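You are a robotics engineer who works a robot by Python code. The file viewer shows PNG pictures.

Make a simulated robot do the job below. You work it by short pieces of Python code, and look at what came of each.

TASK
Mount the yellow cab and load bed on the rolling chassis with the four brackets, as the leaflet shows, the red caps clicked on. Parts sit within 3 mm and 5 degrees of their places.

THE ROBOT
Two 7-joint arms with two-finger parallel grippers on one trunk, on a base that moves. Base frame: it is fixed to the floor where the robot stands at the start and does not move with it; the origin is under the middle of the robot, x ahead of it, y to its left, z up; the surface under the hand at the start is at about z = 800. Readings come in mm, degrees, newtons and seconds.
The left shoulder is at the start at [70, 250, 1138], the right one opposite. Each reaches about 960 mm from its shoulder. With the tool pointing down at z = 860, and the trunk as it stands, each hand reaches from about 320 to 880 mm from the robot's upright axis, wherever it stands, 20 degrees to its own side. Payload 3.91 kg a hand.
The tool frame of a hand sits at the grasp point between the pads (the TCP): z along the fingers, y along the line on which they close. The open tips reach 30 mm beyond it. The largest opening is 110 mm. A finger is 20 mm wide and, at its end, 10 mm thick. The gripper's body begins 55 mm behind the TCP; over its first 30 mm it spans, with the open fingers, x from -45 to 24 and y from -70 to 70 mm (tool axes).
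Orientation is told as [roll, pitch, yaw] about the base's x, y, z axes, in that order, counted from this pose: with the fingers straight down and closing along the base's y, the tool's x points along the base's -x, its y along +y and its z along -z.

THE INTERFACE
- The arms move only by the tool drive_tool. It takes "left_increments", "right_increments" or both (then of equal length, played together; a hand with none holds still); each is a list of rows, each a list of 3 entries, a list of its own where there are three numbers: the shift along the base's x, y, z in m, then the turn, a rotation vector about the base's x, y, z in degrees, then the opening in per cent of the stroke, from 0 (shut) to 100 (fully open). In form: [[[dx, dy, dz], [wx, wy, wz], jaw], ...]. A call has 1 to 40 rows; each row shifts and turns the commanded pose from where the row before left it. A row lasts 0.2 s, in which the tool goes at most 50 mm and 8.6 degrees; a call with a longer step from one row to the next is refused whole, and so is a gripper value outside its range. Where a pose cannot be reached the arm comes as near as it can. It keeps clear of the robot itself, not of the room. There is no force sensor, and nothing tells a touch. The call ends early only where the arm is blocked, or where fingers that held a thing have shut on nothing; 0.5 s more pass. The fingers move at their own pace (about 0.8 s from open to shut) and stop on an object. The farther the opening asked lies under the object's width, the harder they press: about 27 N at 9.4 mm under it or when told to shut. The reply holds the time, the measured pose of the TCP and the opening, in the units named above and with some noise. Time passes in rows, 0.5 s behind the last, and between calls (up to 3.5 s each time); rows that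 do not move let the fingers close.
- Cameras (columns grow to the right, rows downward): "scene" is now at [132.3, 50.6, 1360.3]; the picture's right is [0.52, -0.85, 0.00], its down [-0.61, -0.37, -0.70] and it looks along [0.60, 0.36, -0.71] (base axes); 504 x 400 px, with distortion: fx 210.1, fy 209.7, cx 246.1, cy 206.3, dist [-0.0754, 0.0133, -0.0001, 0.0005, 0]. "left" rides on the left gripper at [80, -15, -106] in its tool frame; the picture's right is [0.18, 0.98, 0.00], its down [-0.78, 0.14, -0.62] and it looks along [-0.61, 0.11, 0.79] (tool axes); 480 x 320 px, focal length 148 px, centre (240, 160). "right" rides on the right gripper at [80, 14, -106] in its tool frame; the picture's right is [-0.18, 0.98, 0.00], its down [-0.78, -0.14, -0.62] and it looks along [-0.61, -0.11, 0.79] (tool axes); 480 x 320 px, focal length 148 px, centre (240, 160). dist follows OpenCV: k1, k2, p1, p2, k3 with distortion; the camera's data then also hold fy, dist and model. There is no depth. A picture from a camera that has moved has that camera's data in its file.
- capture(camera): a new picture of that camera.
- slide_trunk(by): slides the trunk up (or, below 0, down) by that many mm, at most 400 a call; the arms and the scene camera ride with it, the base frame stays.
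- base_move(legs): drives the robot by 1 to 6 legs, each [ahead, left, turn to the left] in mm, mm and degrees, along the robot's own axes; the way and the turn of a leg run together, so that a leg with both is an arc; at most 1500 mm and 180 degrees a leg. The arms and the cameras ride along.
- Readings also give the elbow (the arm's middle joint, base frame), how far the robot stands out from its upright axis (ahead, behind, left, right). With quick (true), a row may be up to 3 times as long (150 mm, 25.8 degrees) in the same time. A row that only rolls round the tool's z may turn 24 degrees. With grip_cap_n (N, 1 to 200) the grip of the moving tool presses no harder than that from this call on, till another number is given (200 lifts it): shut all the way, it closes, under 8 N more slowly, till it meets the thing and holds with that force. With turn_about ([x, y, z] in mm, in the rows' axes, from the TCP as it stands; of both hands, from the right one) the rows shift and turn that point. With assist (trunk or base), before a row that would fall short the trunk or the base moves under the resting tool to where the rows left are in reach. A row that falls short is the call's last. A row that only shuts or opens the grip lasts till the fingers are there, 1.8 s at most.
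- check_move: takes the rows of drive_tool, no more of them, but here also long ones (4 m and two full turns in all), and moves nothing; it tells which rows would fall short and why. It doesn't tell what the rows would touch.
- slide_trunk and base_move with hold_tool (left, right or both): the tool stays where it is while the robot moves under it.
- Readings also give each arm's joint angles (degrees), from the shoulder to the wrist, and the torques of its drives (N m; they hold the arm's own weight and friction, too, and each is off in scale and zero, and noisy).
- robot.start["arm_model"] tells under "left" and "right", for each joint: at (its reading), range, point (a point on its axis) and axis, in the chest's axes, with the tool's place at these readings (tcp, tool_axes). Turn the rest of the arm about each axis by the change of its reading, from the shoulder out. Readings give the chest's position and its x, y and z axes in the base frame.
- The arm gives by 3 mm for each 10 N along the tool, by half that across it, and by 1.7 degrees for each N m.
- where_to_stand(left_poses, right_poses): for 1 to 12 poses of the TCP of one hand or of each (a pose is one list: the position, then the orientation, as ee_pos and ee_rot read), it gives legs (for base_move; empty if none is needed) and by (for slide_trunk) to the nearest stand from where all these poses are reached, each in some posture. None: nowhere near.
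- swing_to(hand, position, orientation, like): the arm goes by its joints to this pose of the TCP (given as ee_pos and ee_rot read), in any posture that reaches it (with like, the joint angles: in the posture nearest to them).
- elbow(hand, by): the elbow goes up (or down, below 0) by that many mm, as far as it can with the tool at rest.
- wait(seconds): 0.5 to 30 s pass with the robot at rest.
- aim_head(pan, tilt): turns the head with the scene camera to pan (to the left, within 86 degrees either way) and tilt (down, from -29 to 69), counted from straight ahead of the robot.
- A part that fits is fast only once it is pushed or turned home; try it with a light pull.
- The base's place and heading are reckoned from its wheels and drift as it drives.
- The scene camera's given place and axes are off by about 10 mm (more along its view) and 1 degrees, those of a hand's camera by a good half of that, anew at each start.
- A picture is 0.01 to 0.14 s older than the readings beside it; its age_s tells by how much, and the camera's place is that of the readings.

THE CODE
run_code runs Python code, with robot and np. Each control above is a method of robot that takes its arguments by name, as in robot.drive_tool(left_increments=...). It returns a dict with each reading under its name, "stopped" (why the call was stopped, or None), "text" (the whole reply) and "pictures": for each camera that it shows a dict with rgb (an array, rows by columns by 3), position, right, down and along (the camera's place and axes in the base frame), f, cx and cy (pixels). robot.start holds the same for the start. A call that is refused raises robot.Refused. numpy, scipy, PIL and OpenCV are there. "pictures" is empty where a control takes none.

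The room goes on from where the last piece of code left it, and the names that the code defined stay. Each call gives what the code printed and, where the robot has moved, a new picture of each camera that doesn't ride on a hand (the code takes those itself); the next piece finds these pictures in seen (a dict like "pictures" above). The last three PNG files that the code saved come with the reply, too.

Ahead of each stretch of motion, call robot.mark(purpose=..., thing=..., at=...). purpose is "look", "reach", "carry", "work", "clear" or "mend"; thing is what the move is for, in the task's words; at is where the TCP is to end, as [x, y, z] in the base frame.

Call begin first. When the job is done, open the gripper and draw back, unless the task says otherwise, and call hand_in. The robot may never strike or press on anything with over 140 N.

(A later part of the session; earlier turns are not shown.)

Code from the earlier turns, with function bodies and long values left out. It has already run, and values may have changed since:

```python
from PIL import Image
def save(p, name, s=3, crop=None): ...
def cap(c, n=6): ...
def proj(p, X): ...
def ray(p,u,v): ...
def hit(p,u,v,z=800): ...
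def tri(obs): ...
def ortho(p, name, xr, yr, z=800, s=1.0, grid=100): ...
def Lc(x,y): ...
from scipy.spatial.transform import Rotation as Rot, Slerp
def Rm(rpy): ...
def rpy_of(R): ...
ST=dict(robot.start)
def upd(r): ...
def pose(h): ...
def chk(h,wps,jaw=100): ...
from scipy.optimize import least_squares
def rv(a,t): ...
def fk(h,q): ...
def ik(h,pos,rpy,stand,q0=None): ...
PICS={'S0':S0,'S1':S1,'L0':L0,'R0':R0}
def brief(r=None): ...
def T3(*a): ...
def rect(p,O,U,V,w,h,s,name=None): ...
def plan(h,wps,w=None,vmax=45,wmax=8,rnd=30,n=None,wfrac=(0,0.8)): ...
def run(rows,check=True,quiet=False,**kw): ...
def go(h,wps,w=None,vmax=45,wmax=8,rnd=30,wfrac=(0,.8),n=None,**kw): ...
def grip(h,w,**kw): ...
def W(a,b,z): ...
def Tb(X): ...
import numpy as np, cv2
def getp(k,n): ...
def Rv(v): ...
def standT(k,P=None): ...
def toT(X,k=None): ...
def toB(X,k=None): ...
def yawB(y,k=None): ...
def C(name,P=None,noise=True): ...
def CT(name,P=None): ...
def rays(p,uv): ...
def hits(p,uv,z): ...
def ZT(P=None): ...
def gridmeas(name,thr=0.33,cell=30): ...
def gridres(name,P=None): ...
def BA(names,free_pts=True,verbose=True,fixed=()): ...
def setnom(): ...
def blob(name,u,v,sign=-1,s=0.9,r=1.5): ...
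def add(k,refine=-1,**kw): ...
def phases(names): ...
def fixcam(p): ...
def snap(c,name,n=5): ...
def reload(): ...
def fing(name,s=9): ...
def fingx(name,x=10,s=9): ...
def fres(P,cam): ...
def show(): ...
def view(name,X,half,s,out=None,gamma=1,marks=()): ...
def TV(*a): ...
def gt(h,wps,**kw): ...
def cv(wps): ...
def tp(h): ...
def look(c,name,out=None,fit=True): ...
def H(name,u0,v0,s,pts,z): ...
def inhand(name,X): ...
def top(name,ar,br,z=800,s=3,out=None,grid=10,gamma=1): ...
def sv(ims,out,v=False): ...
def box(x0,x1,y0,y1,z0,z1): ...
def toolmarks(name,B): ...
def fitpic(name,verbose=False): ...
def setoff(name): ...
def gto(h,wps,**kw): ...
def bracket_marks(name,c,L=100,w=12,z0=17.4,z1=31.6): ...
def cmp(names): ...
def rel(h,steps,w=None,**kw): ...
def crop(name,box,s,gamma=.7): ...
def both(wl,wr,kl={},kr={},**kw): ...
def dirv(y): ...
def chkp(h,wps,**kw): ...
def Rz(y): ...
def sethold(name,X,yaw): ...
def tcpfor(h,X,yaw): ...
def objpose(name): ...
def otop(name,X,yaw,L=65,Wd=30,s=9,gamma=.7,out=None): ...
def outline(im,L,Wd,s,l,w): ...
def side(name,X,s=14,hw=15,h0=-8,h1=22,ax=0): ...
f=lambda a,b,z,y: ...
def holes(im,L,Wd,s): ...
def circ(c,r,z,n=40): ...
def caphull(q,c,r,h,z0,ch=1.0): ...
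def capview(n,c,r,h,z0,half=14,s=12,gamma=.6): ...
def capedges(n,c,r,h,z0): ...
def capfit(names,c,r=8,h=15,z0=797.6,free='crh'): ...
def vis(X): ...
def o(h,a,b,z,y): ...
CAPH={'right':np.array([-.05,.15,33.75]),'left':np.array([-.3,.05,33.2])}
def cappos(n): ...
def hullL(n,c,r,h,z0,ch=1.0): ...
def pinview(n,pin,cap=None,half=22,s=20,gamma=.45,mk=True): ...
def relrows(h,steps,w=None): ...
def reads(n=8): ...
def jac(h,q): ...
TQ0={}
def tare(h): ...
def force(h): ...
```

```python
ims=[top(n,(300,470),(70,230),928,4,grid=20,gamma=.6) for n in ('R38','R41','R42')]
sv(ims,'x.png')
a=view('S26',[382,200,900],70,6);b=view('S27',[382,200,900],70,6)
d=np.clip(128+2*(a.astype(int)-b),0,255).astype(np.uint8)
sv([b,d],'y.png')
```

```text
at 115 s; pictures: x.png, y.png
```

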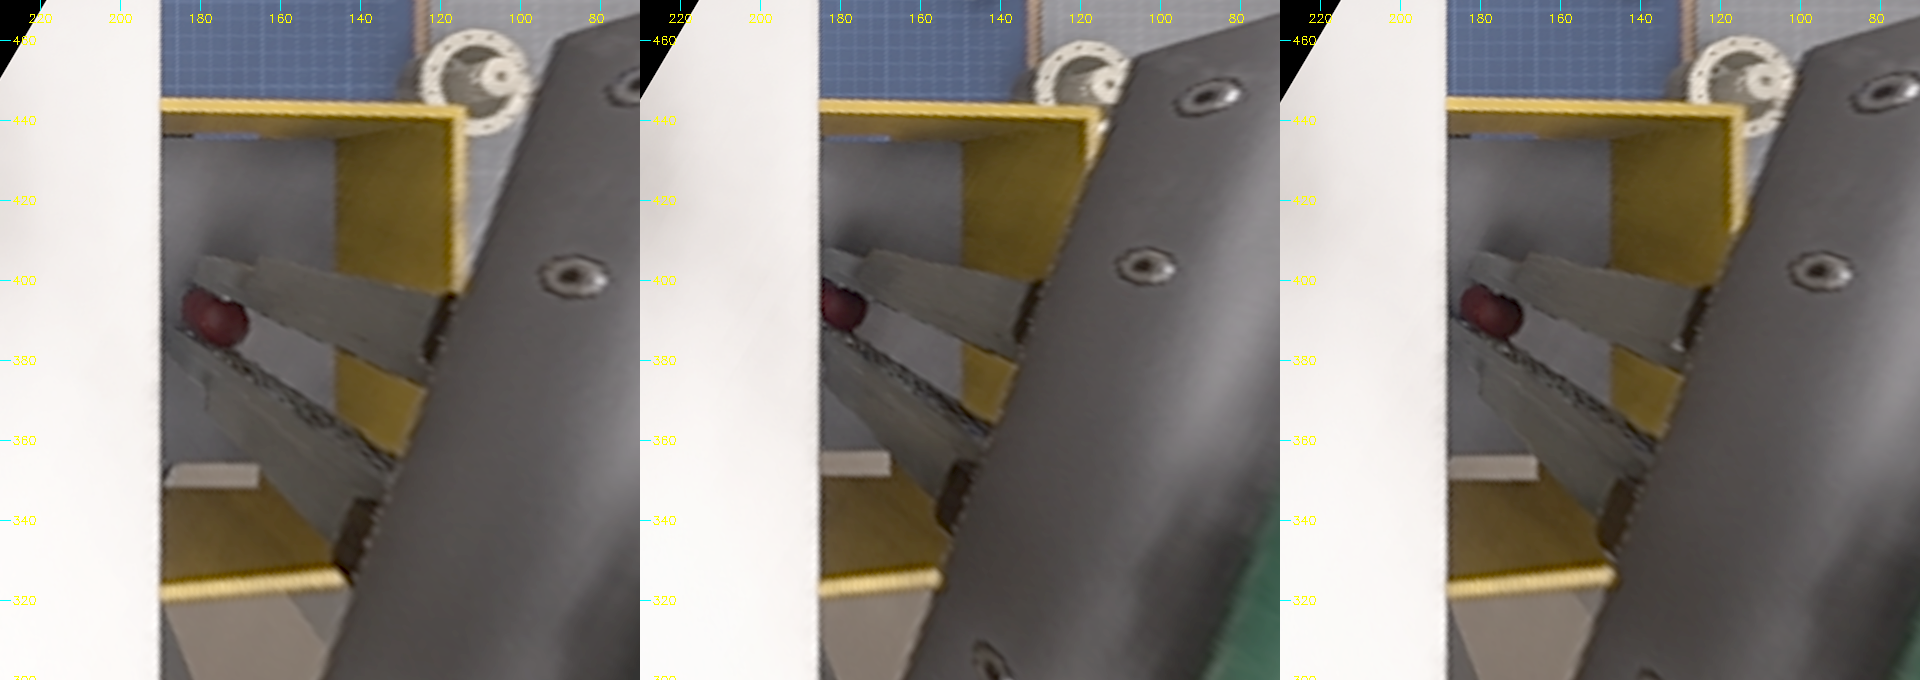

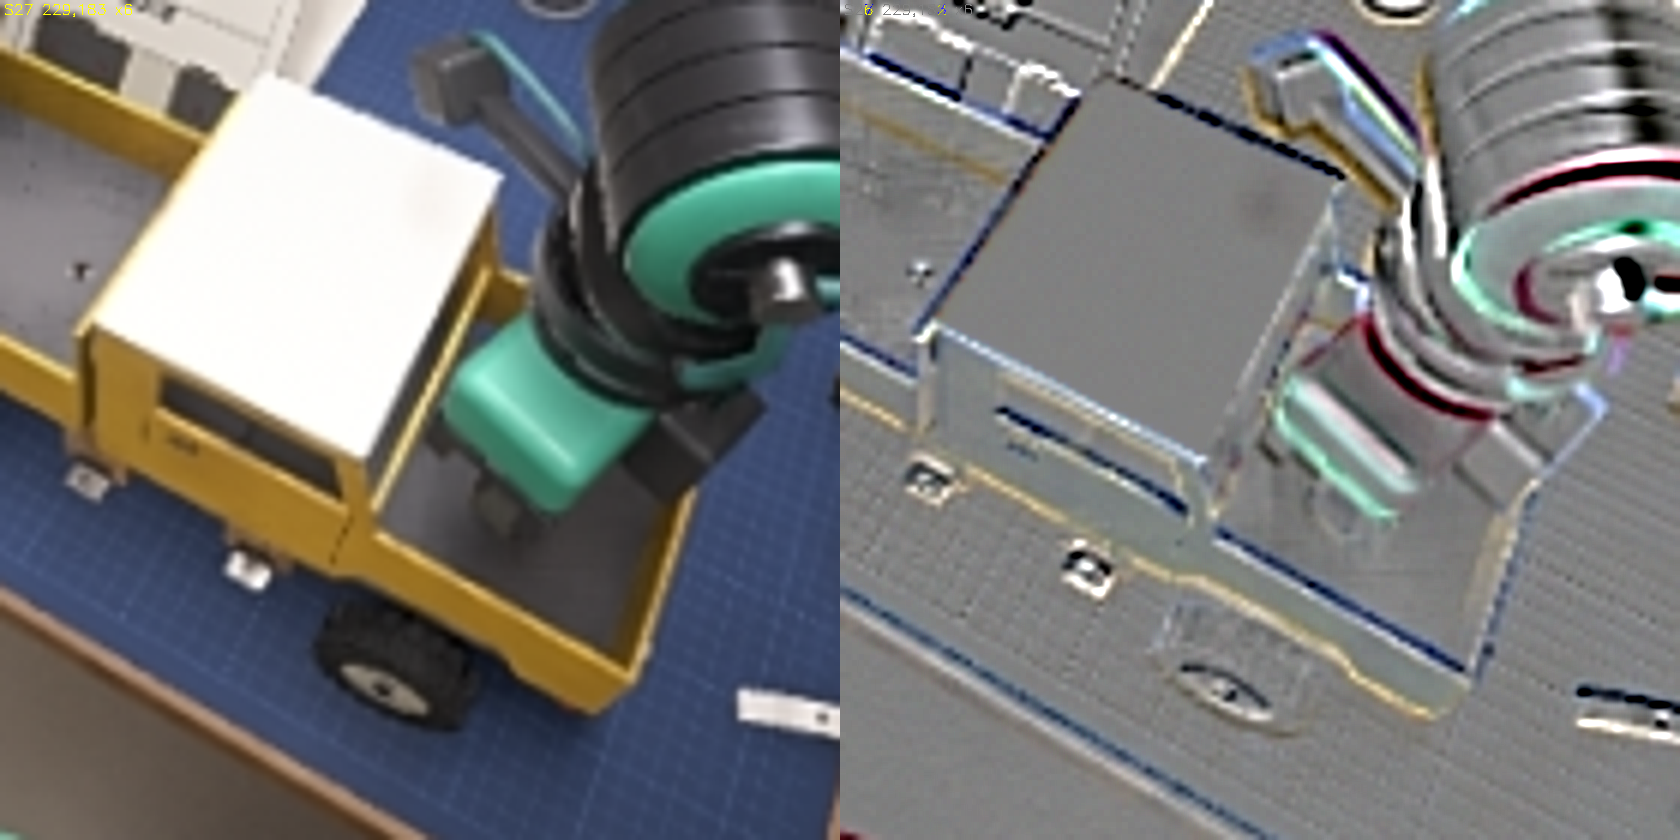

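```python
robot.mark(purpose='work',thing='red cap on the rear pin of the load bed',at=list(toB([382.1,451.8,921])))
NL=28; NR=42
def st(h,steps,**kw):
    global NL,NR
    rel(h,steps,quiet=True,**kw)
    if h=='left': NL+=1; n='L%d'%NL
    else: NR+=1; n='R%d'%NR
    snap(h,n); gridmeas(n); fitpic(n); gridmeas(n); fitpic(n)
    print(n,'t',ST['t'],ST['stopped'],'dz',sum(s[2] for s in steps),'cap',np.round(cappos(n),2),'read',round(tp(h)[2]-CAPH[h][2],1),'F',force(h),'w',ST[h+'_width'],'tq',ST[h+'_joint torques'])
    return n
n1=st('left',[(-.2,.1,-2),(0,0,-3),(0,0,-3)])
n2=st('left',[(0,0,-2.5)])
n3=st('left',[(0,0,-2)])
sv([pinview(n,'rear',cappos(n),16,15) for n in ('L28',n1,n2,n3)],'x.png')
```

```text
L29 t 116.0 None dz -8 cap [381.59 451.44 889.54] read 889.3 F [-0.3 -0.   1.3] w 14.9 tq [15.05, 2.71, 8.03, 1.71, -0.09, -0.1, 0.08]
L30 t 116.5 None dz -2.5 cap [381.42 451.49 886.63] read 885.7 F [-0.7 -0.7  2.4] w 14.9 tq [14.51, 3.33, 7.81, 1.58, -0.27, -0.17, 0.1]
L31 t 117.0 None dz -2 cap [381.38 451.49 886.54] read 885.7 F [-1.6 -1.4  5.5] w 14.9 tq [14.15, 2.47, 7.02, 0.4, -0.43, -0.28, 0.0]
at 117 s; pictures: scene, x.png
```

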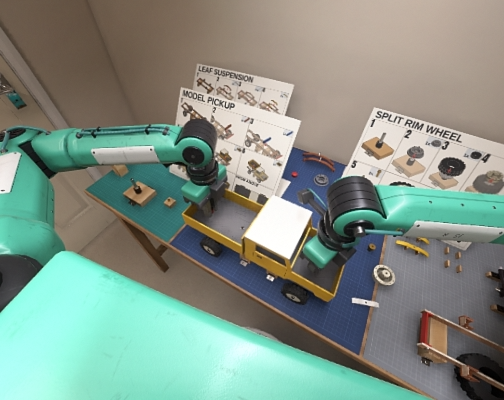

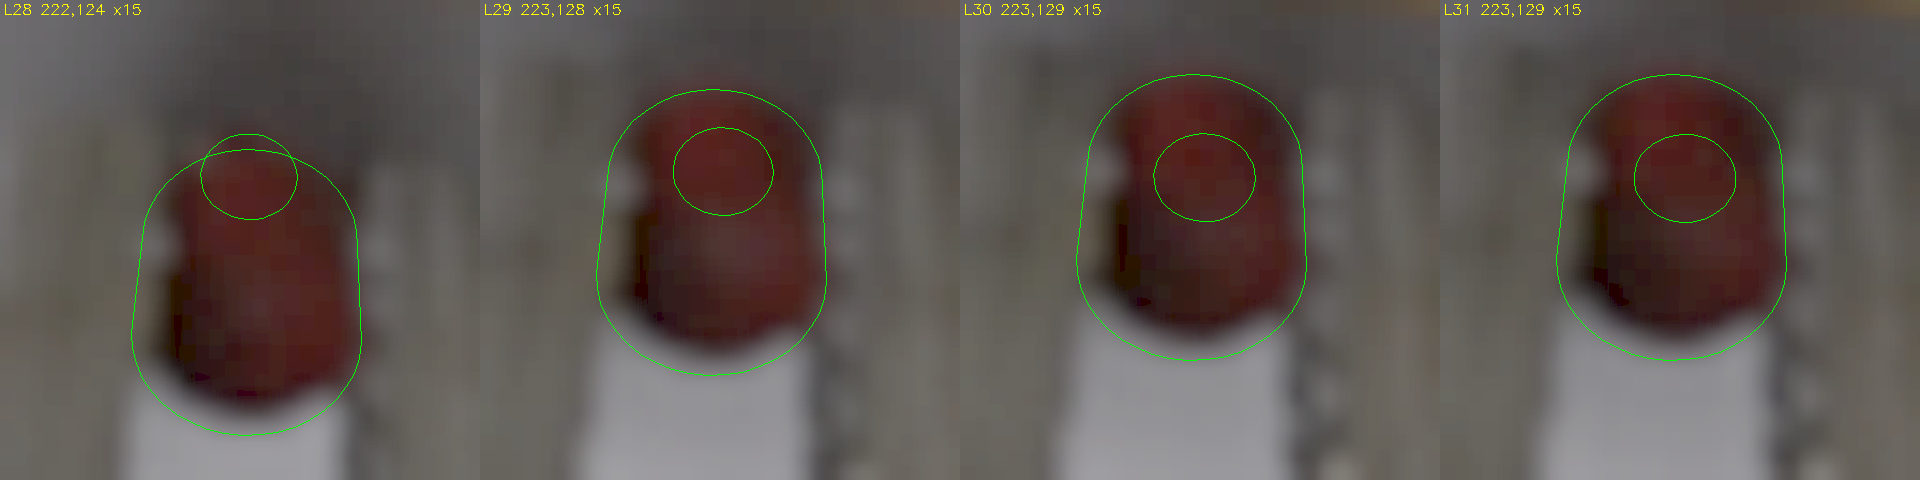

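```python
n4=st('left',[(0,0,-2.5),(0,0,-2)])
sv([pinview(n,'rear',cappos(n),16,15) for n in (n2,n3,n4)],'x.png')
```

```text
L32 t 117.7 None dz -4.5 cap [381.31 451.53 886.56] read 885.7 F [-2.1  0.5 17.3] w 14.9 tq [9.89, 2.38, 3.6, 0.32, -0.31, 0.19, 0.02]
at 118 s; pictures: scene, x.png
```

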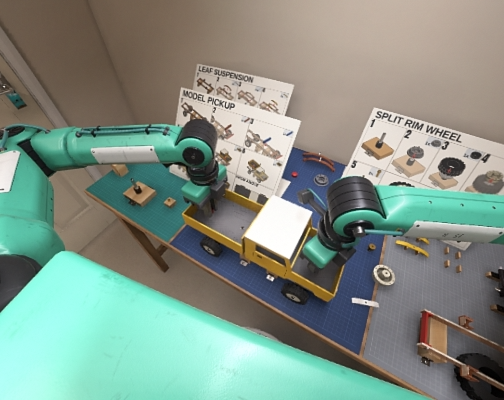

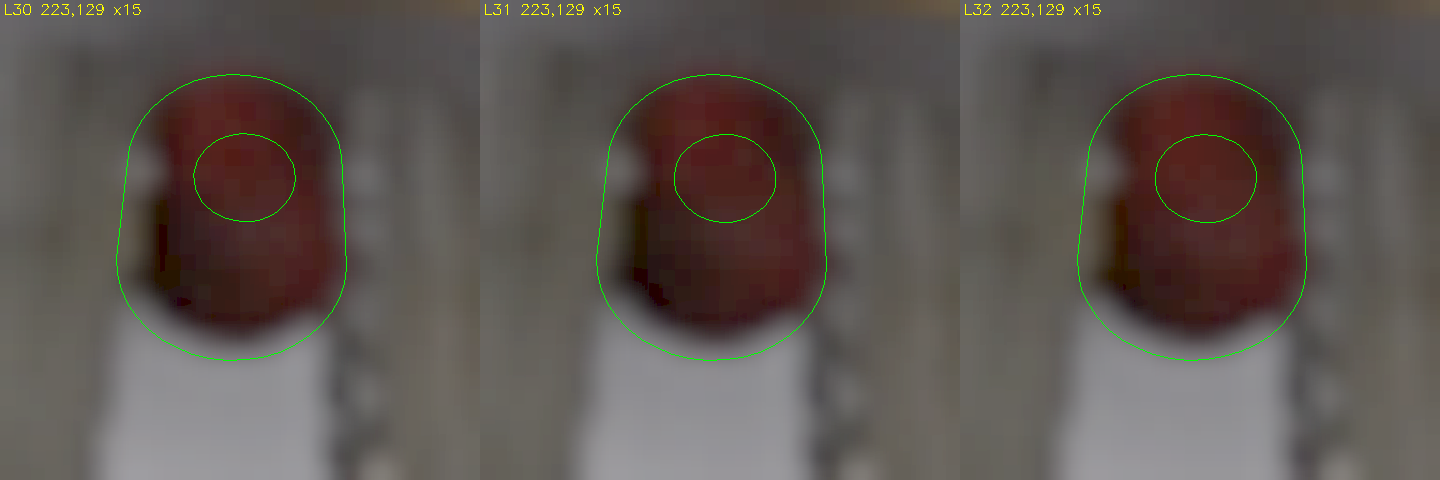

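```python
n5=st('left',[(0,0,-2.5),(0,0,-1.5)])
n6=st('left',[(0,0,4.5),(0,0,4),(0,0,2.5),(0,0,1.2)])
sv([pinview(n,'rear',cappos(n),16,15) for n in (n4,n5,n6)],'x.png')
sv([top(n,(305,460),(430,510),926.5,6,grid=10,gamma=.6) for n in (n1,n5,n6)],'y.png')
```

```text
L33 t 118.3 None dz -4.0 cap [381.34 451.41 886.12] read 885.3 F [-3.1  1.3 28.2] w 14.9 tq [6.06, 1.0, 0.58, -0.34, -0.41, 0.4, -0.08]
L34 t 120.1 None dz 12.2 cap [381.56 452.41 888.31] read 887.8 F [-0.3 -0.6  1.2] w 14.9 tq [14.77, 3.22, 8.2, 1.55, -0.14, -0.2, -0.04]
at 120 s; pictures: scene, x.png, y.png
```

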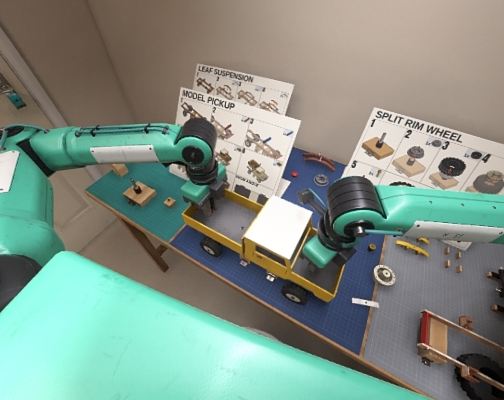

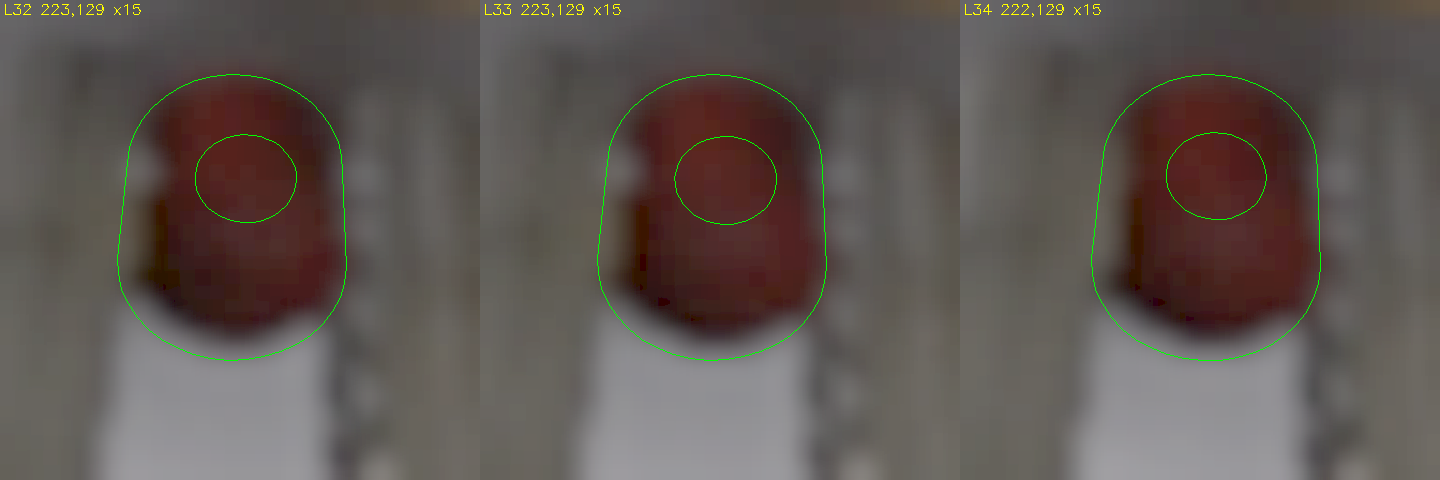

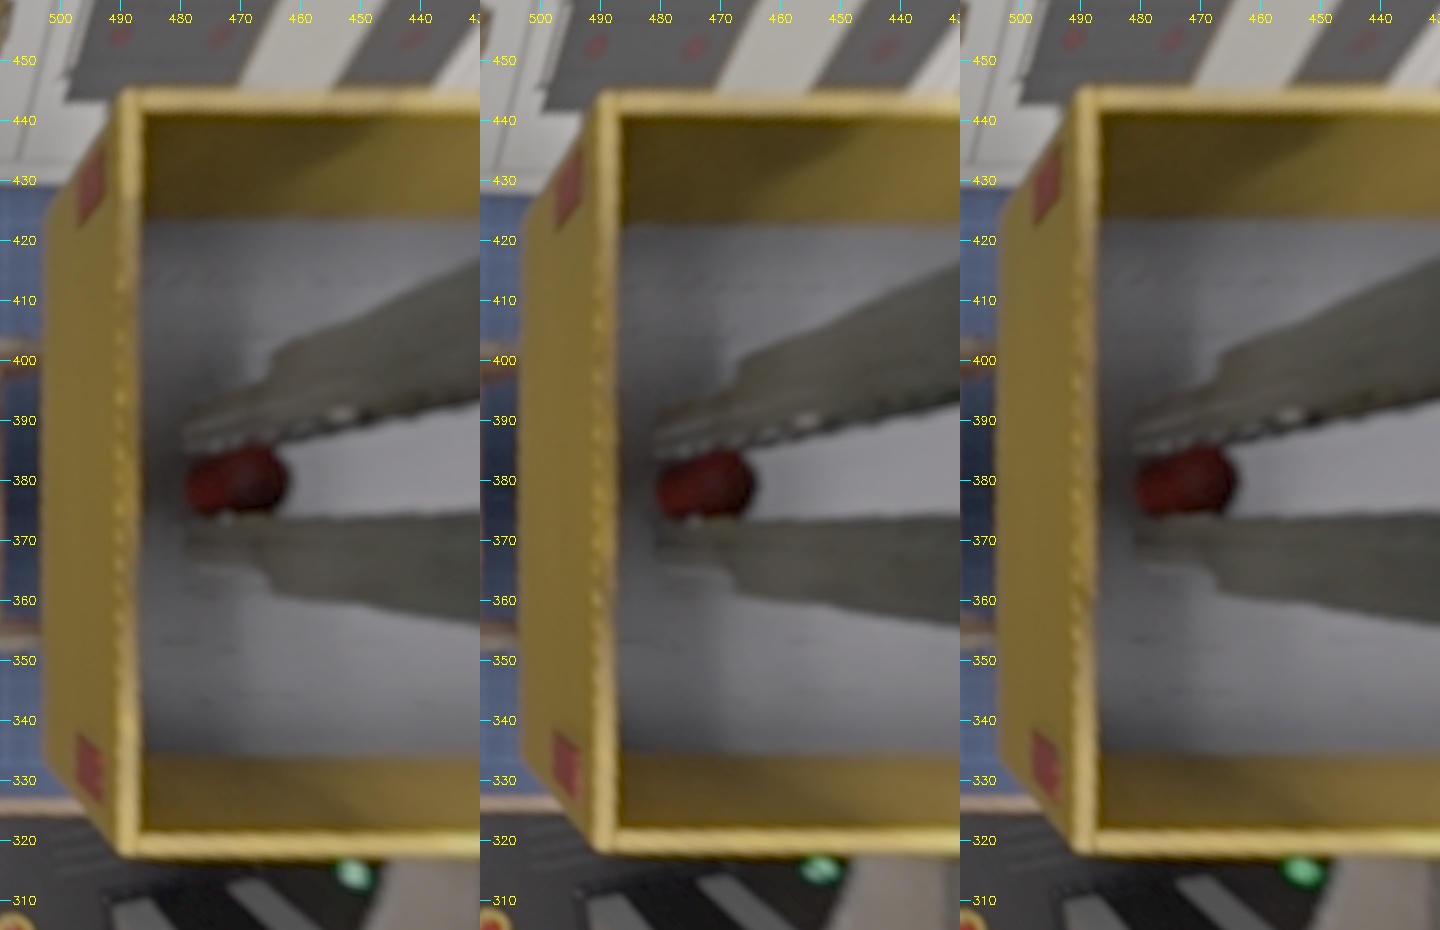

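```python
def track(n0,n1,u,v,r=9):
    g=lambda n: (lambda x:(x-x.mean())/x.std())(PICS[n]['rgb'].astype(np.float32).mean(2))
    a=g(n0); b=g(n1); u=int(round(u)); v=int(round(v))
    from scipy.ndimage import map_coordinates
    Y,X=np.mgrid[v-r:v+r+1,u-r:u+r+1]; A=a[Y,X]; A=(A-A.mean())/A.std()
    def f(d):
        B=map_coordinates(b,[Y+d[1],X+d[0]],order=3); return ((B-B.mean())/B.std()-A).ravel()
    best=min(((np.sum(f((i,j))**2),i,j) for i in range(-4,5,2) for j in range(-6,7,2)))
    return np.array([u,v])+least_squares(f,np.array(best[1:],float)+.01,diff_step=None,x_scale=1,jac=lambda d:np.array([(f(d+e)-f(d-e))/.1 for e in np.eye(2)*.05]).T).x
pts=proj(C('L31'),np.array([[444,489.5,926.5],[319.5,489.5,926.5],[444,491,886],[319.5,491,886]]))
for n in ['L28','L29','L30','L31','L32','L33','L34']:
    P=np.array([track('L31',n,*p) for p in pts]); q=C(n); 
    X=hits(q,P[:2],926.5); w=np.linalg.norm(X[0]-X[1]); zc=q['position'][2]
    if n=='L28': pass
    print(n,np.round(P,2).tolist(),'width at plane %.2f'%w,'cam-rim dist %.2f'%((zc-926.5)*124.5/w),'cam z %.2f'%zc)
```

```text
L28 [[317.75, 130.99], [162.97, 105.07], [303.82, 112.33], [179.46, 90.18]] width at plane 126.95 cam-rim dist 111.90 cam z 1040.60
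L29 [[322.54, 135.62], [159.84, 108.67], [306.29, 114.38], [178.32, 92.27]] width at plane 126.02 cam-rim dist 104.49 cam z 1032.27
L30 [[324.03, 136.87], [159.04, 109.91], [306.98, 114.92], [177.96, 92.98]] width at plane 124.89 cam-rim dist 102.38 cam z 1029.20
L31 [[324.0, 137.0], [159.0, 110.0], [307.0, 115.0], [178.0, 93.0]] width at plane 124.85 cam-rim dist 102.31 cam z 1029.10
L32 [[324.02, 136.62], [159.05, 109.76], [306.87, 114.62], [177.72, 92.97]] width at plane 124.79 cam-rim dist 102.50 cam z 1029.24
L33 [[324.15, 136.73], [159.0, 109.83], [306.97, 114.66], [177.52, 93.07]] width at plane 124.53 cam-rim dist 102.42 cam z 1028.94
L34 [[323.06, 136.9], [159.79, 110.19], [306.43, 115.13], [178.37, 93.35]] width at plane 125.59 cam-rim dist 103.35 cam z 1030.75
at 120 s; pictures: none, as the robot has not moved
```

```python
n7=st('left',[(0,0,1.5)])
def rim(n):
    P=np.array([track('L31',n,*p) for p in pts]); q=C(n); 
    X=hits(q,P[:2],926.5); w=np.linalg.norm(X[0]-X[1]); zc=q['position'][2]
    print(n,'cam-rim dist %.2f'%((zc-926.5)*124.5/w),'cam z %.2f'%zc)
rim(n7)
look('scene','S28')
sv([pinview(n7,'rear',cappos(n7),16,20),pinview('S26','rear',cappos('L28'),16,20),pinview('S28','rear',cappos(n7),16,20)],'x.png')
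```

```text
L35 t 120.6 None dz 1.5 cap [381.48 453.06 889.42] read 889.0 F [ 0.5 -0.6 -1.4] w 14.9 tq [16.06, 2.33, 8.63, 1.67, 0.04, -0.33, 0.07]
L35 cam-rim dist 103.90 cam z 1031.75
S28 [-0.1  -0.15 -0.19  0.02 -0.04  0.02] n 158 med 0.19 out 0
at 121 s; pictures: scene, x.png
```

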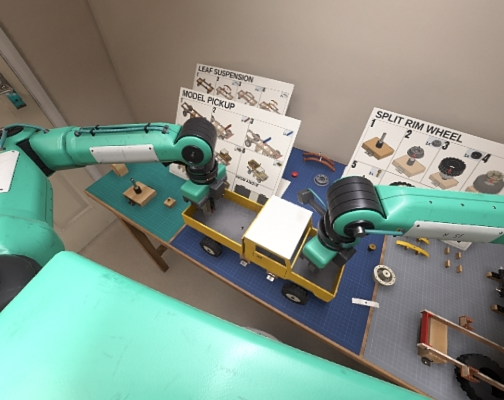

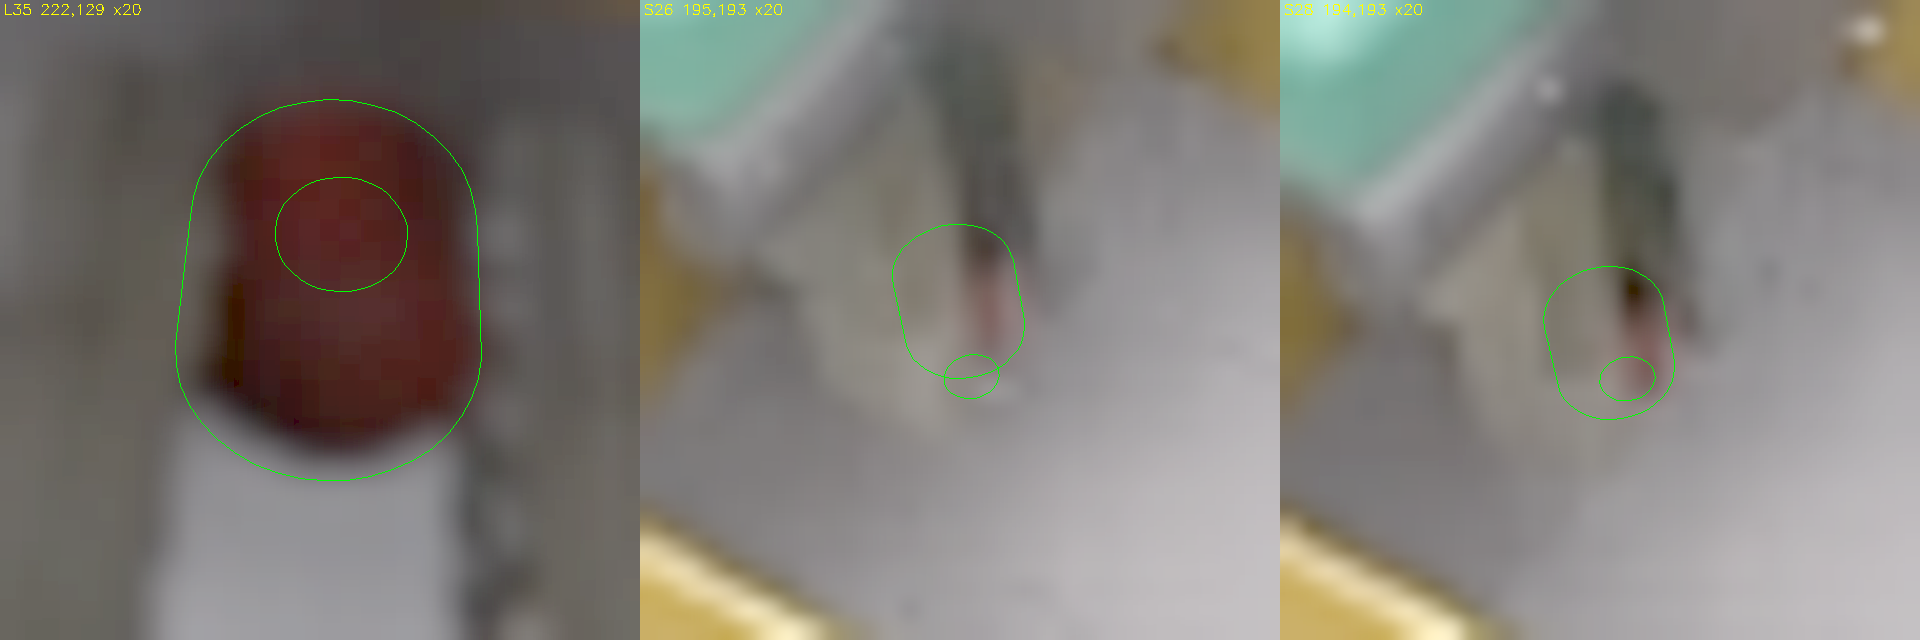

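```python
from scipy.ndimage import map_coordinates
def prof(q,X,dirn,off,half=3.5):
    uv=proj(q,X); t=proj(q,X+dirn*1.0)-uv; t/=np.linalg.norm(t); nr=np.array([-t[1],t[0]])
    s=np.arange(-half,half+.01,.5)+off
    P=uv+s[:,None,None]*nr+np.arange(-2,2.1)[None,:,None]*t
    im=q['rgb'].astype(np.float32)
    v=np.array([map_coordinates(im[...,c],[P[...,1],P[...,0]],order=1).mean(1) for c in range(3)])
    v=v/v.mean(); return v,uv,nr
def rigid(n0,n1,lines,org,dof=range(6),half=3.5,verbose=False):
    q0,q1=C(n0),C(n1); M=[]
    for a,b,k in lines:
        a=np.array(a,float);b=np.array(b,float); d=(b-a)/np.linalg.norm(b-a)
        for t in np.linspace(0,1,k):
            X=a+(b-a)*t; v0,_,_=prof(q0,X,d,0,half)
            offs=np.arange(-4,4.01,.05); e=[np.sum((prof(q1,X,d,o_,half)[0]-v0)**2) for o_ in offs[::5]]
            c=offs[::5][np.argmin(e)]; o2=np.arange(c-.25,c+.251,.025); e=[np.sum((prof(q1,X,d,o_,half)[0]-v0)**2) for o_ in o2]
            _,uv,nr=prof(q1,X,d,0,half); M.append((X,uv,nr,o2[np.argmin(e)]))
    dof=list(dof)
    def f(y):
        x=np.zeros(6); x[dof]=y; R=Rot.from_rotvec(x[3:],degrees=True).as_matrix()
        return np.r_[[(proj(q1,org+R@(X-org)+x[:3])-uv)@nr-o_ for X,uv,nr,o_ in M],x*.02]
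    s=least_squares(f,np.zeros(len(dof)),loss='soft_l1',f_scale=.15)
    if verbose: print(np.round([m[3] for m in M],2))
    return np.round(s.x,2),round(float(np.median(abs(s.fun))),3)
BL=[((325,489.5,926.5),(440,489.5,926.5),8),((443.5,485,926.5),(443.5,425,926.5),6),((319.5,485,926.5),(319.5,425,926.5),6),((325,491,885),(340,491,885),2),((425,491,885),(440,491,885),2),((370,491,885),(395,491,885),2)]
for n in ['L27','L28','L30','L31','L32','L33','L34','L35']:
    print(n,np.round(cappos(n),2),rigid('L29',n,BL,np.array([381.8,451.8,888])),rigid('L29',n,BL,np.array([381.8,451.8,888]),dof=[0,1,2]))
```

```text
L27 [382.55 452.01 909.06] (array([ 0.04,  0.65,  1.58, -0.06,  0.71, -0.17]), 0.074) (array([0.16, 0.63, 1.39]), 0.058)
L28 [382.42 451.63 897.95] (array([-0.15,  0.18,  0.33,  0.07,  0.09,  0.  ]), 0.056) (array([-0.14,  0.14,  0.33]), 0.055)
L30 [381.42 451.49 886.63] (array([ 0.25,  0.05, -0.51, -0.06, -0.15, -0.  ]), 0.04) (array([ 0.25,  0.1 , -0.5 ]), 0.053)
L31 [381.38 451.49 886.54] (array([ 0.22,  0.05, -0.6 ,  0.04, -0.21,  0.01]), 0.035) (array([ 0.21,  0.05, -0.55]), 0.032)
L32 [381.31 451.53 886.56] (array([ 0.11,  0.15, -0.57, -0.12, -0.1 , -0.07]), 0.024) (array([ 0.12,  0.23, -0.58]), 0.059)
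L33 [381.34 451.41 886.12] (array([ 0.16,  0.04, -0.85,  0.02, -0.19, -0.06]), 0.036) (array([ 0.16,  0.06, -0.81]), 0.048)
L34 [381.56 452.41 888.31] (array([ 0.35,  0.43, -0.02, -0.05,  0.02, -0.07]), 0.018) (array([ 0.36,  0.46, -0.03]), 0.033)
L35 [381.48 453.06 889.42] (array([ 0.31,  0.91,  0.34, -0.05, -0.02, -0.09]), 0.033) (array([0.32, 0.95, 0.34]), 0.04)
at 121 s; pictures: none, as the robot has not moved
```

```python
CL=[((330,210,976),(435,210,976),8),((446,220,976),(446,228,976),2),((444,185,928),(443,120,928),6),((440,115,928),(432,115,928),2),((420,116,889),(432,116,889),2)]
for n in ['R37','R39','R40','R41','R42']:
    print(n,np.round(cappos(n),2),rigid('R38',n,CL,np.array([381.8,158.6,879])),rigid('R38',n,CL,np.array([381.8,158.6,879]),dof=[0,1,2]))
im=view('R38',[400,180,930],130,4,gamma=.6,marks=[[a,b] for a,b,k in CL]); 
sv([im],'x.png')
sv([crop('L24',(0,140,200,280),8,.6)],'y.png')
sv([crop('L27',(280,0,480,230),5,.6)],'z.png')
```

```text
code91:8: RuntimeWarning: invalid value encountered in divide
  v=v/v.mean(); return v,uv,nr
R37 [382.87 158.89 900.42] (array([ 0.84,  0.23,  0.54, -0.03, -1.13,  0.37]), 0.026) (array([-0.29,  0.29,  0.57]), 0.066)
R39 [382.03 158.38 879.79] (array([ 0.23, -1.13, -1.79, -0.06,  0.25, -0.12]), 0.039) (array([ 0.32, -0.84, -1.45]), 0.064)
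R40 [382.08 158.44 878.4 ] (array([ 0.1 , -1.65, -2.4 , -0.12,  0.64, -0.33]), 0.035) (array([ 0.23, -0.81, -1.23]), 0.055)
R41 [382.02 158.39 877.7 ] (array([-0.12, -2.02, -2.79, -0.23,  1.06, -0.5 ]), 0.042) (array([ 0.09, -0.69, -1.11]), 0.064)
R42 [381.68 157.08 882.72] (array([ 0.73, -1.62, -1.71, -0.23, -0.06,  0.06]), 0.043) (array([ 0.51, -0.84, -1.01]), 0.056)
at 121 s; pictures: x.png, y.png, z.png
```

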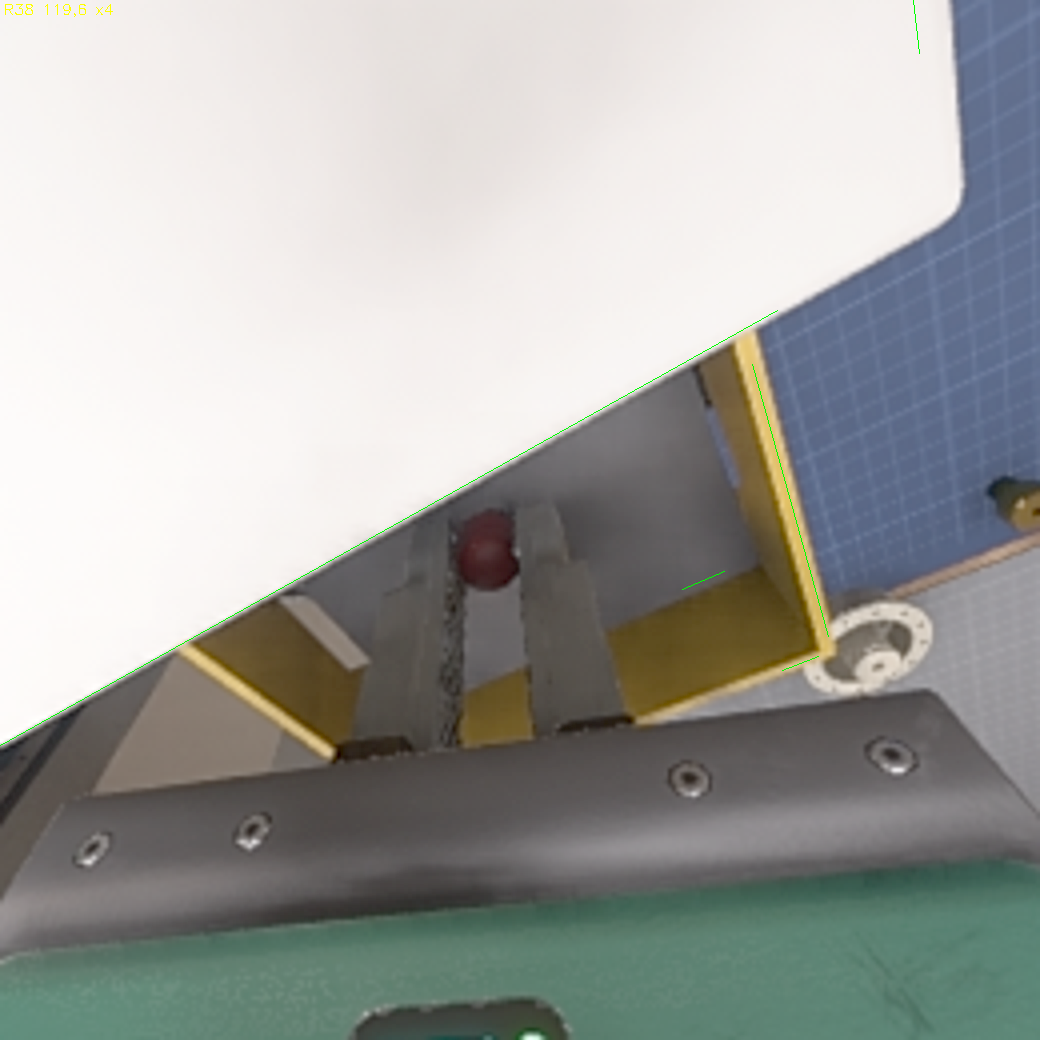

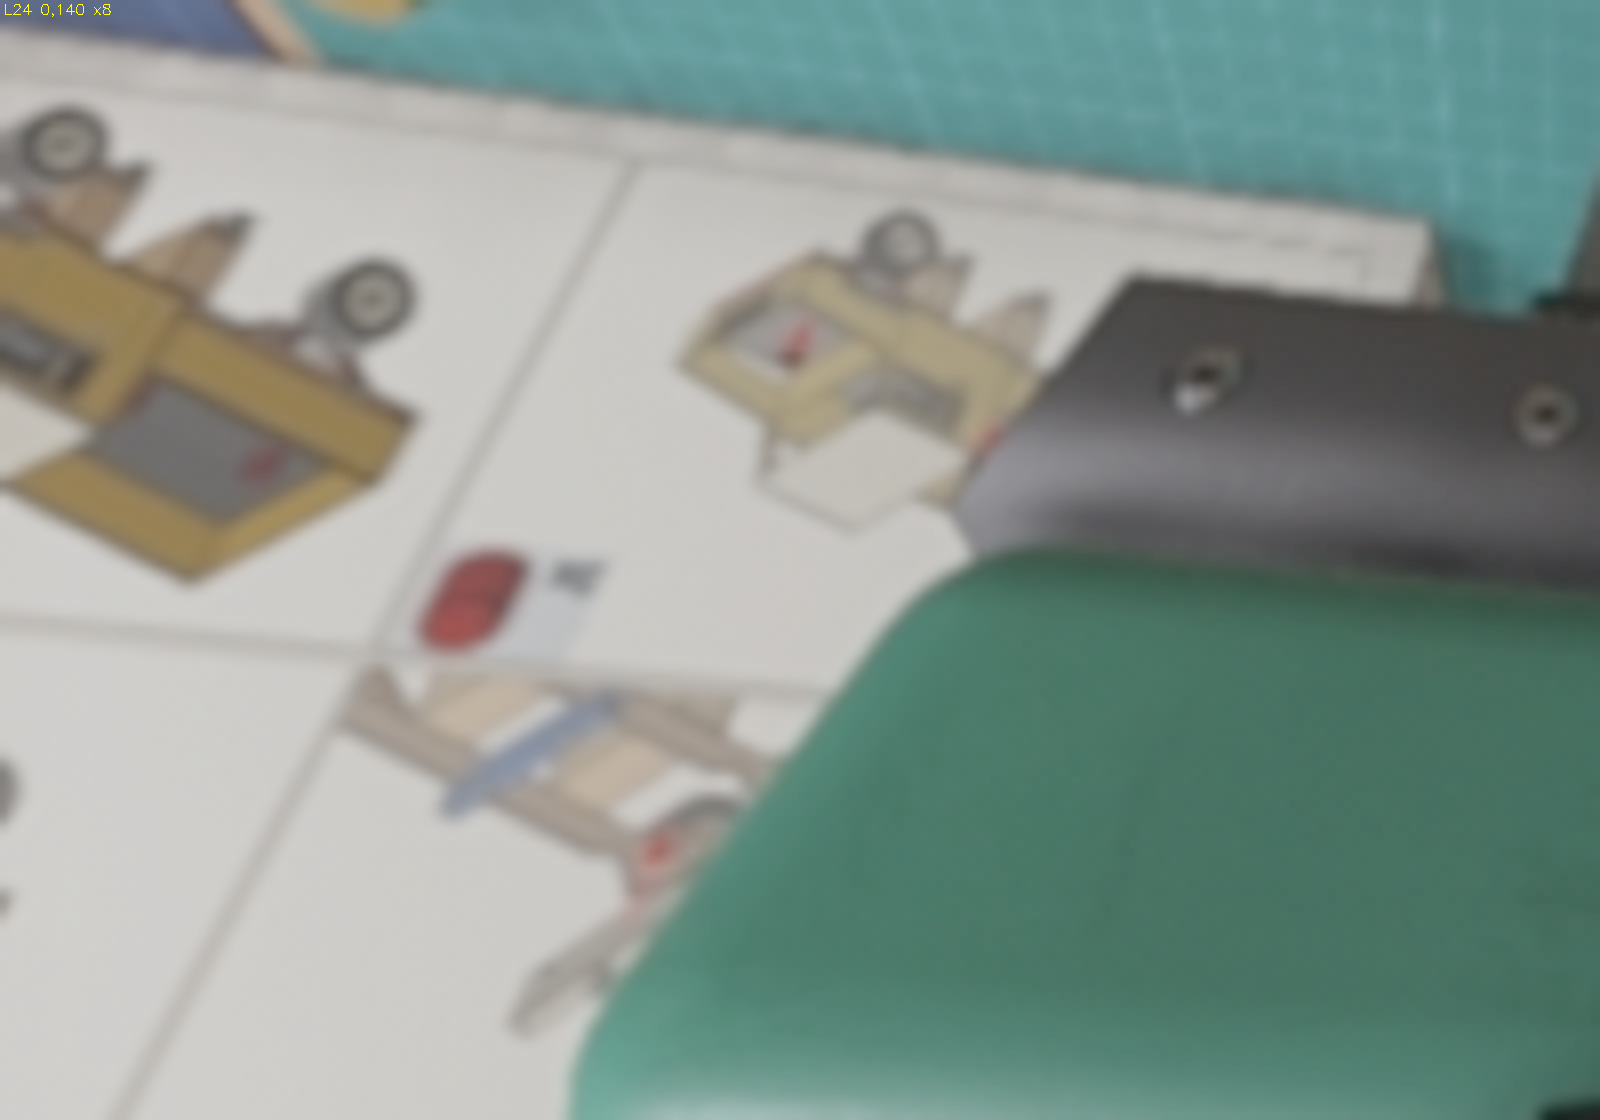

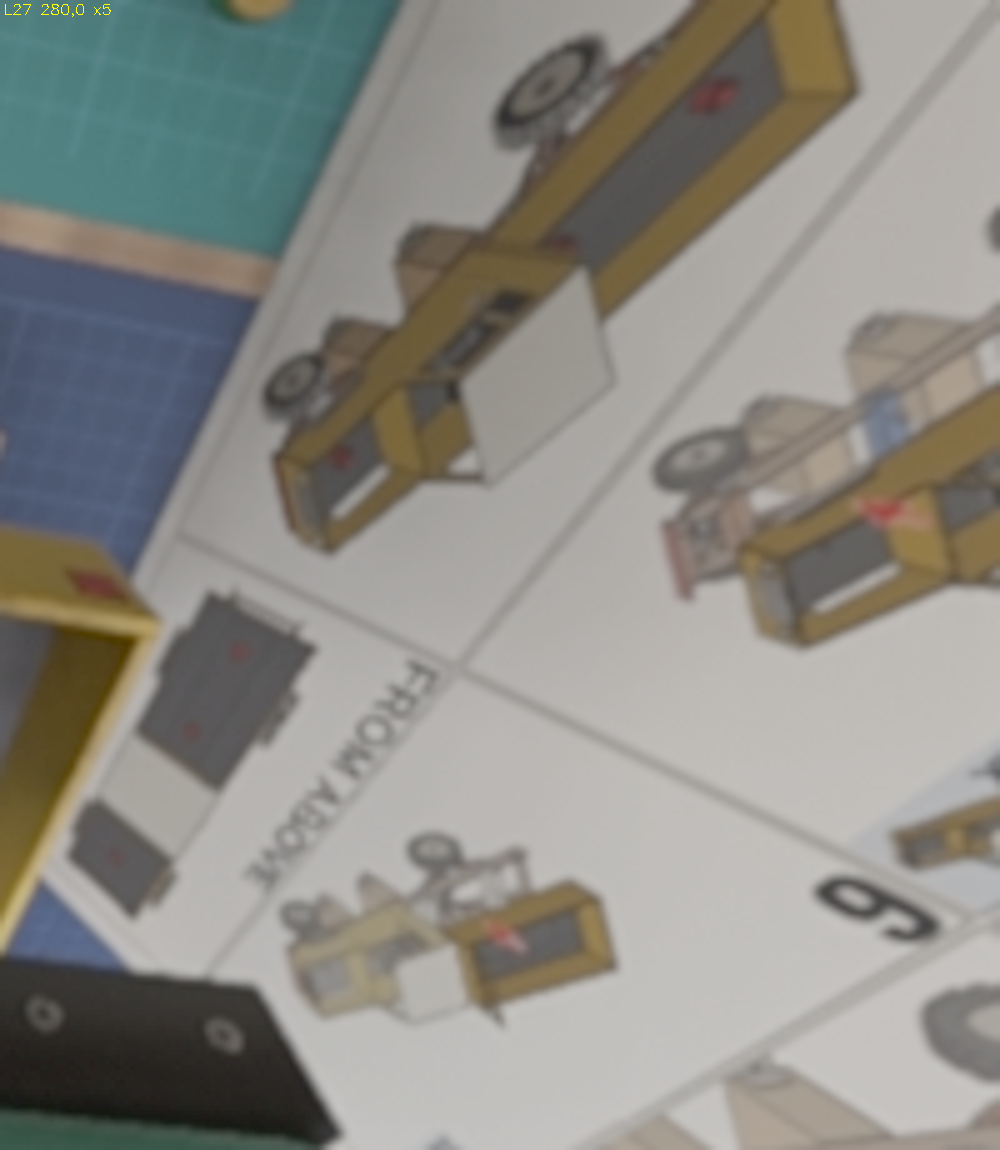

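```python
def edge_uv(n,X,d,chan,half=6):
    q=C(n); uv=proj(q,X); t=proj(q,X+d)-uv; t/=np.linalg.norm(t); nr=np.array([-t[1],t[0]])
    s=np.arange(-half,half+.01,.1); P=uv+s[:,None,None]*nr+np.arange(-2,2.1)[None,:,None]*t
    im=(q['rgb'].astype(np.float32)/255)**2.2
    v=map_coordinates(chan(im),[P[...,1],P[...,0]],order=3).mean(1); g=abs(np.gradient(v)); i=np.argmax(g)
    return uv+s[i]*nr, s[i]
def linefit(obs,ax,x0,chan,half=5):
    """line along axis ax (0: a, 1: b); x0=(other coord,z)"""
    d=np.eye(3)[ax]; mk=lambda x,t: np.array([t,x[0],x[1]]) if ax==0 else np.array([x[0],t,x[1]])
    M=[]
    for n,t0,t1 in obs:
        e=[edge_uv(n,mk(x0,t),d,chan,half) for t in np.linspace(t0,t1,6)]; print(n,np.round([k[1] for k in e],1))
        M+=[(C(n),t,k[0]) for t,k in zip(np.linspace(t0,t1,6),e)]
    def f(x):
        o=[]
        for q,t,uv in M:
            p=proj(q,mk(x,t)); tt=proj(q,mk(x,t+1))-p; tt/=np.linalg.norm(tt); o.append((uv-p)@[-tt[1],tt[0]])
        return o
    s=least_squares(f,x0,loss='soft_l1',f_scale=.2); return np.round(s.x,2),np.round(np.median(abs(s.fun)),2)
blue=lambda im: im[...,2]
print('near junction',linefit([('L29',425,460),('L28',425,460),('L34',425,460),('R33',400,470),('R32',400,470)],1,(321.5,888),blue))
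print('far junction',linefit([('L29',425,455),('L28',425,455),('L34',425,455),('S24',380,470),('S25',350,400)],1,(441.5,888),blue,3))
print('hood front junction',linefit([('R38',415,435),('R37',415,435),('R42',415,435),('S24',340,420),('S22',340,420)],0,(108,880),blue,4))
```

```text
L29 [-0.5 -0.4 -0.6 -0.3  0.2 -0.2]
L28 [-0.6 -0.7 -0.4 -0.7  0.1  0.2]
L34 [-0.3 -0.2 -0.3 -0.2  0.3  0.1]
R33 [-0.6 -0.6 -0.7 -0.8 -0.7 -0.8]
R32 [-0.2 -0.3 -0.3 -0.2 -0.3 -0.3]
near junction (array([321.36, 888.46]), np.float64(0.23))
L29 [0.1 0.2 0.3 0.2 0.3 0.1]
L28 [-0.1  0.2  0.2  0.3  0.1  0.1]
L34 [0.3 0.4 0.3 0.3 0.4 0.4]
S24 [-0.4  0.  -0.3 -0.3 -0.7 -0.6]
S25 [ 0.1  0.1 -0.1 -0.2 -0.1  0. ]
far junction (array([443.59, 884.26]), np.float64(0.12))
R38 [1.4 1.5 1.4 1.5 1.5 1.5]
R37 [1.4 1.4 1.6 1.6 1.6 1.6]
R42 [1.7 1.7 1.8 1.8 1.9 1.8]
S24 [4.  0.9 0.9 0.9 1.  1. ]
S22 [0.8 0.9 1.  0.6 0.3 3.6]
code93:17: RuntimeWarning: invalid value encountered in divide
  p=proj(q,mk(x,t)); tt=proj(q,mk(x,t+1))-p; tt/=np.linalg.norm(tt); o.append((uv-p)@[-tt[1],tt[0]])
hood front junction (array([106.19, 880.83]), np.float64(0.11))
at 121 s; pictures: none, as the robot has not moved
```

```python
for k in range(2):
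    n=st('left',[(0,-.5,1.0)])
    r_=rigid('L29',n,BL,np.array([381.8,451.8,888]),dof=[0,1,2]); print('   bed',r_,'rel',round(cappos(n)[2]-r_[0][2],2))
    if force('left')[2]<-3 or r_[0][2]>1.0: break
```

```text
L36 t 121.1 None dz 1.0 cap [381.8  452.63 891.27] read 891.5 F [ 0.1 -0.2 -0.5] w 14.9 tq [15.89, 2.08, 8.43, 1.69, -0.01, -0.23, 0.11]
   bed (array([0.35, 1.  , 0.89]), 0.036) rel 890.38
L37 t 121.6 None dz 1.0 cap [381.15 451.38 891.59] read 891.2 F [ 0.5  0.  -0.1] w 14.9 tq [15.55, 1.63, 8.26, 1.77, 0.09, -0.24, 0.11]
   bed (array([ 0.07,  0.68, -0.05]), 0.059) rel 891.64
at 122 s; pictures: scene
```

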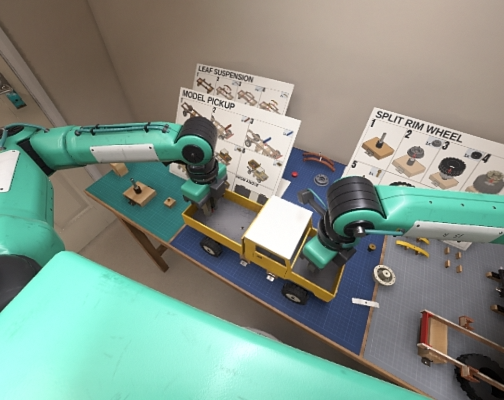

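```python
def cr(n,box,s=10,g=.5):
    im=PICS[n]['rgb'][box[1]:box[3],box[0]:box[2]].astype(np.float32); lo,hi=np.percentile(im,[0.5,75]); im=np.clip((im-lo)/(hi-lo)*.6,0,1)**.8
    im=np.array(Image.fromarray((im*255).astype(np.uint8)).resize(((box[2]-box[0])*s,(box[3]-box[1])*s),Image.BICUBIC)); cv2.putText(im,n,(3,14),0,.5,(255,255,0),1)
    for y in range(0,im.shape[0],5*s): cv2.line(im,(0,y),(8,y),(0,255,0),1)
    return im
box=(222,125,260,170)
sv([cr(n,box) for n in ['R36','R38','R39','R40','R42']],'x.png')
sv([cr(n,box) for n in ['L26','L29','L31','L33','L37']],'y.png')
def edges(n,u):
    im=PICS[n]['rgb'].astype(np.float32); s=np.arange(125,165,.05); 
    col=lambda c: map_coordinates(im[...,c],[np.repeat(s[:,None],5,1),u+np.arange(-2,3)[None,:]+0*s[:,None]],order=3).mean(1)
    g=col(1); r=col(0); red=(r-g)/(r+g)
    d=np.gradient(g); m=(s>147)&(s<158); 
    k=(s<140); half=(red[(s>137)&(s<140)].mean()+red[s<129].mean())/2
    return round(s[k][np.argmin(abs(red[k]-half))],2), round(s[m][np.argmax(d[m])],2)
for n in ['R35','R36','R37','R38','R39','R40','R41','R42']: print(n,edges(n,241))
for n in ['L25','L26','L27','L28','L29','L30','L31','L32','L33','L34','L35','L36','L37']: print(n,edges(n,238.5))
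```

```text
R35 (np.float64(134.0), np.float64(153.55))
R36 (np.float64(134.2), np.float64(153.45))
R37 (np.float64(132.95), np.float64(153.4))
R38 (np.float64(133.8), np.float64(153.4))
R39 (np.float64(137.9), np.float64(153.4))
R40 (np.float64(138.65), np.float64(154.05))
R41 (np.float64(138.65), np.float64(154.45))
R42 (np.float64(135.05), np.float64(154.45))
L25 (np.float64(133.5), np.float64(150.7))
L26 (np.float64(134.05), np.float64(151.7))
L27 (np.float64(133.0), np.float64(151.65))
L28 (np.float64(133.0), np.float64(151.65))
L29 (np.float64(133.65), np.float64(151.7))
L30 (np.float64(133.85), np.float64(151.7))
L31 (np.float64(133.75), np.float64(151.7))
L32 (np.float64(133.85), np.float64(151.7))
L33 (np.float64(134.0), np.float64(151.75))
L34 (np.float64(134.05), np.float64(151.75))
L35 (np.float64(133.9), np.float64(151.75))
L36 (np.float64(133.75), np.float64(151.75))
L37 (np.float64(133.7), np.float64(151.75))
at 122 s; pictures: x.png, y.png
```

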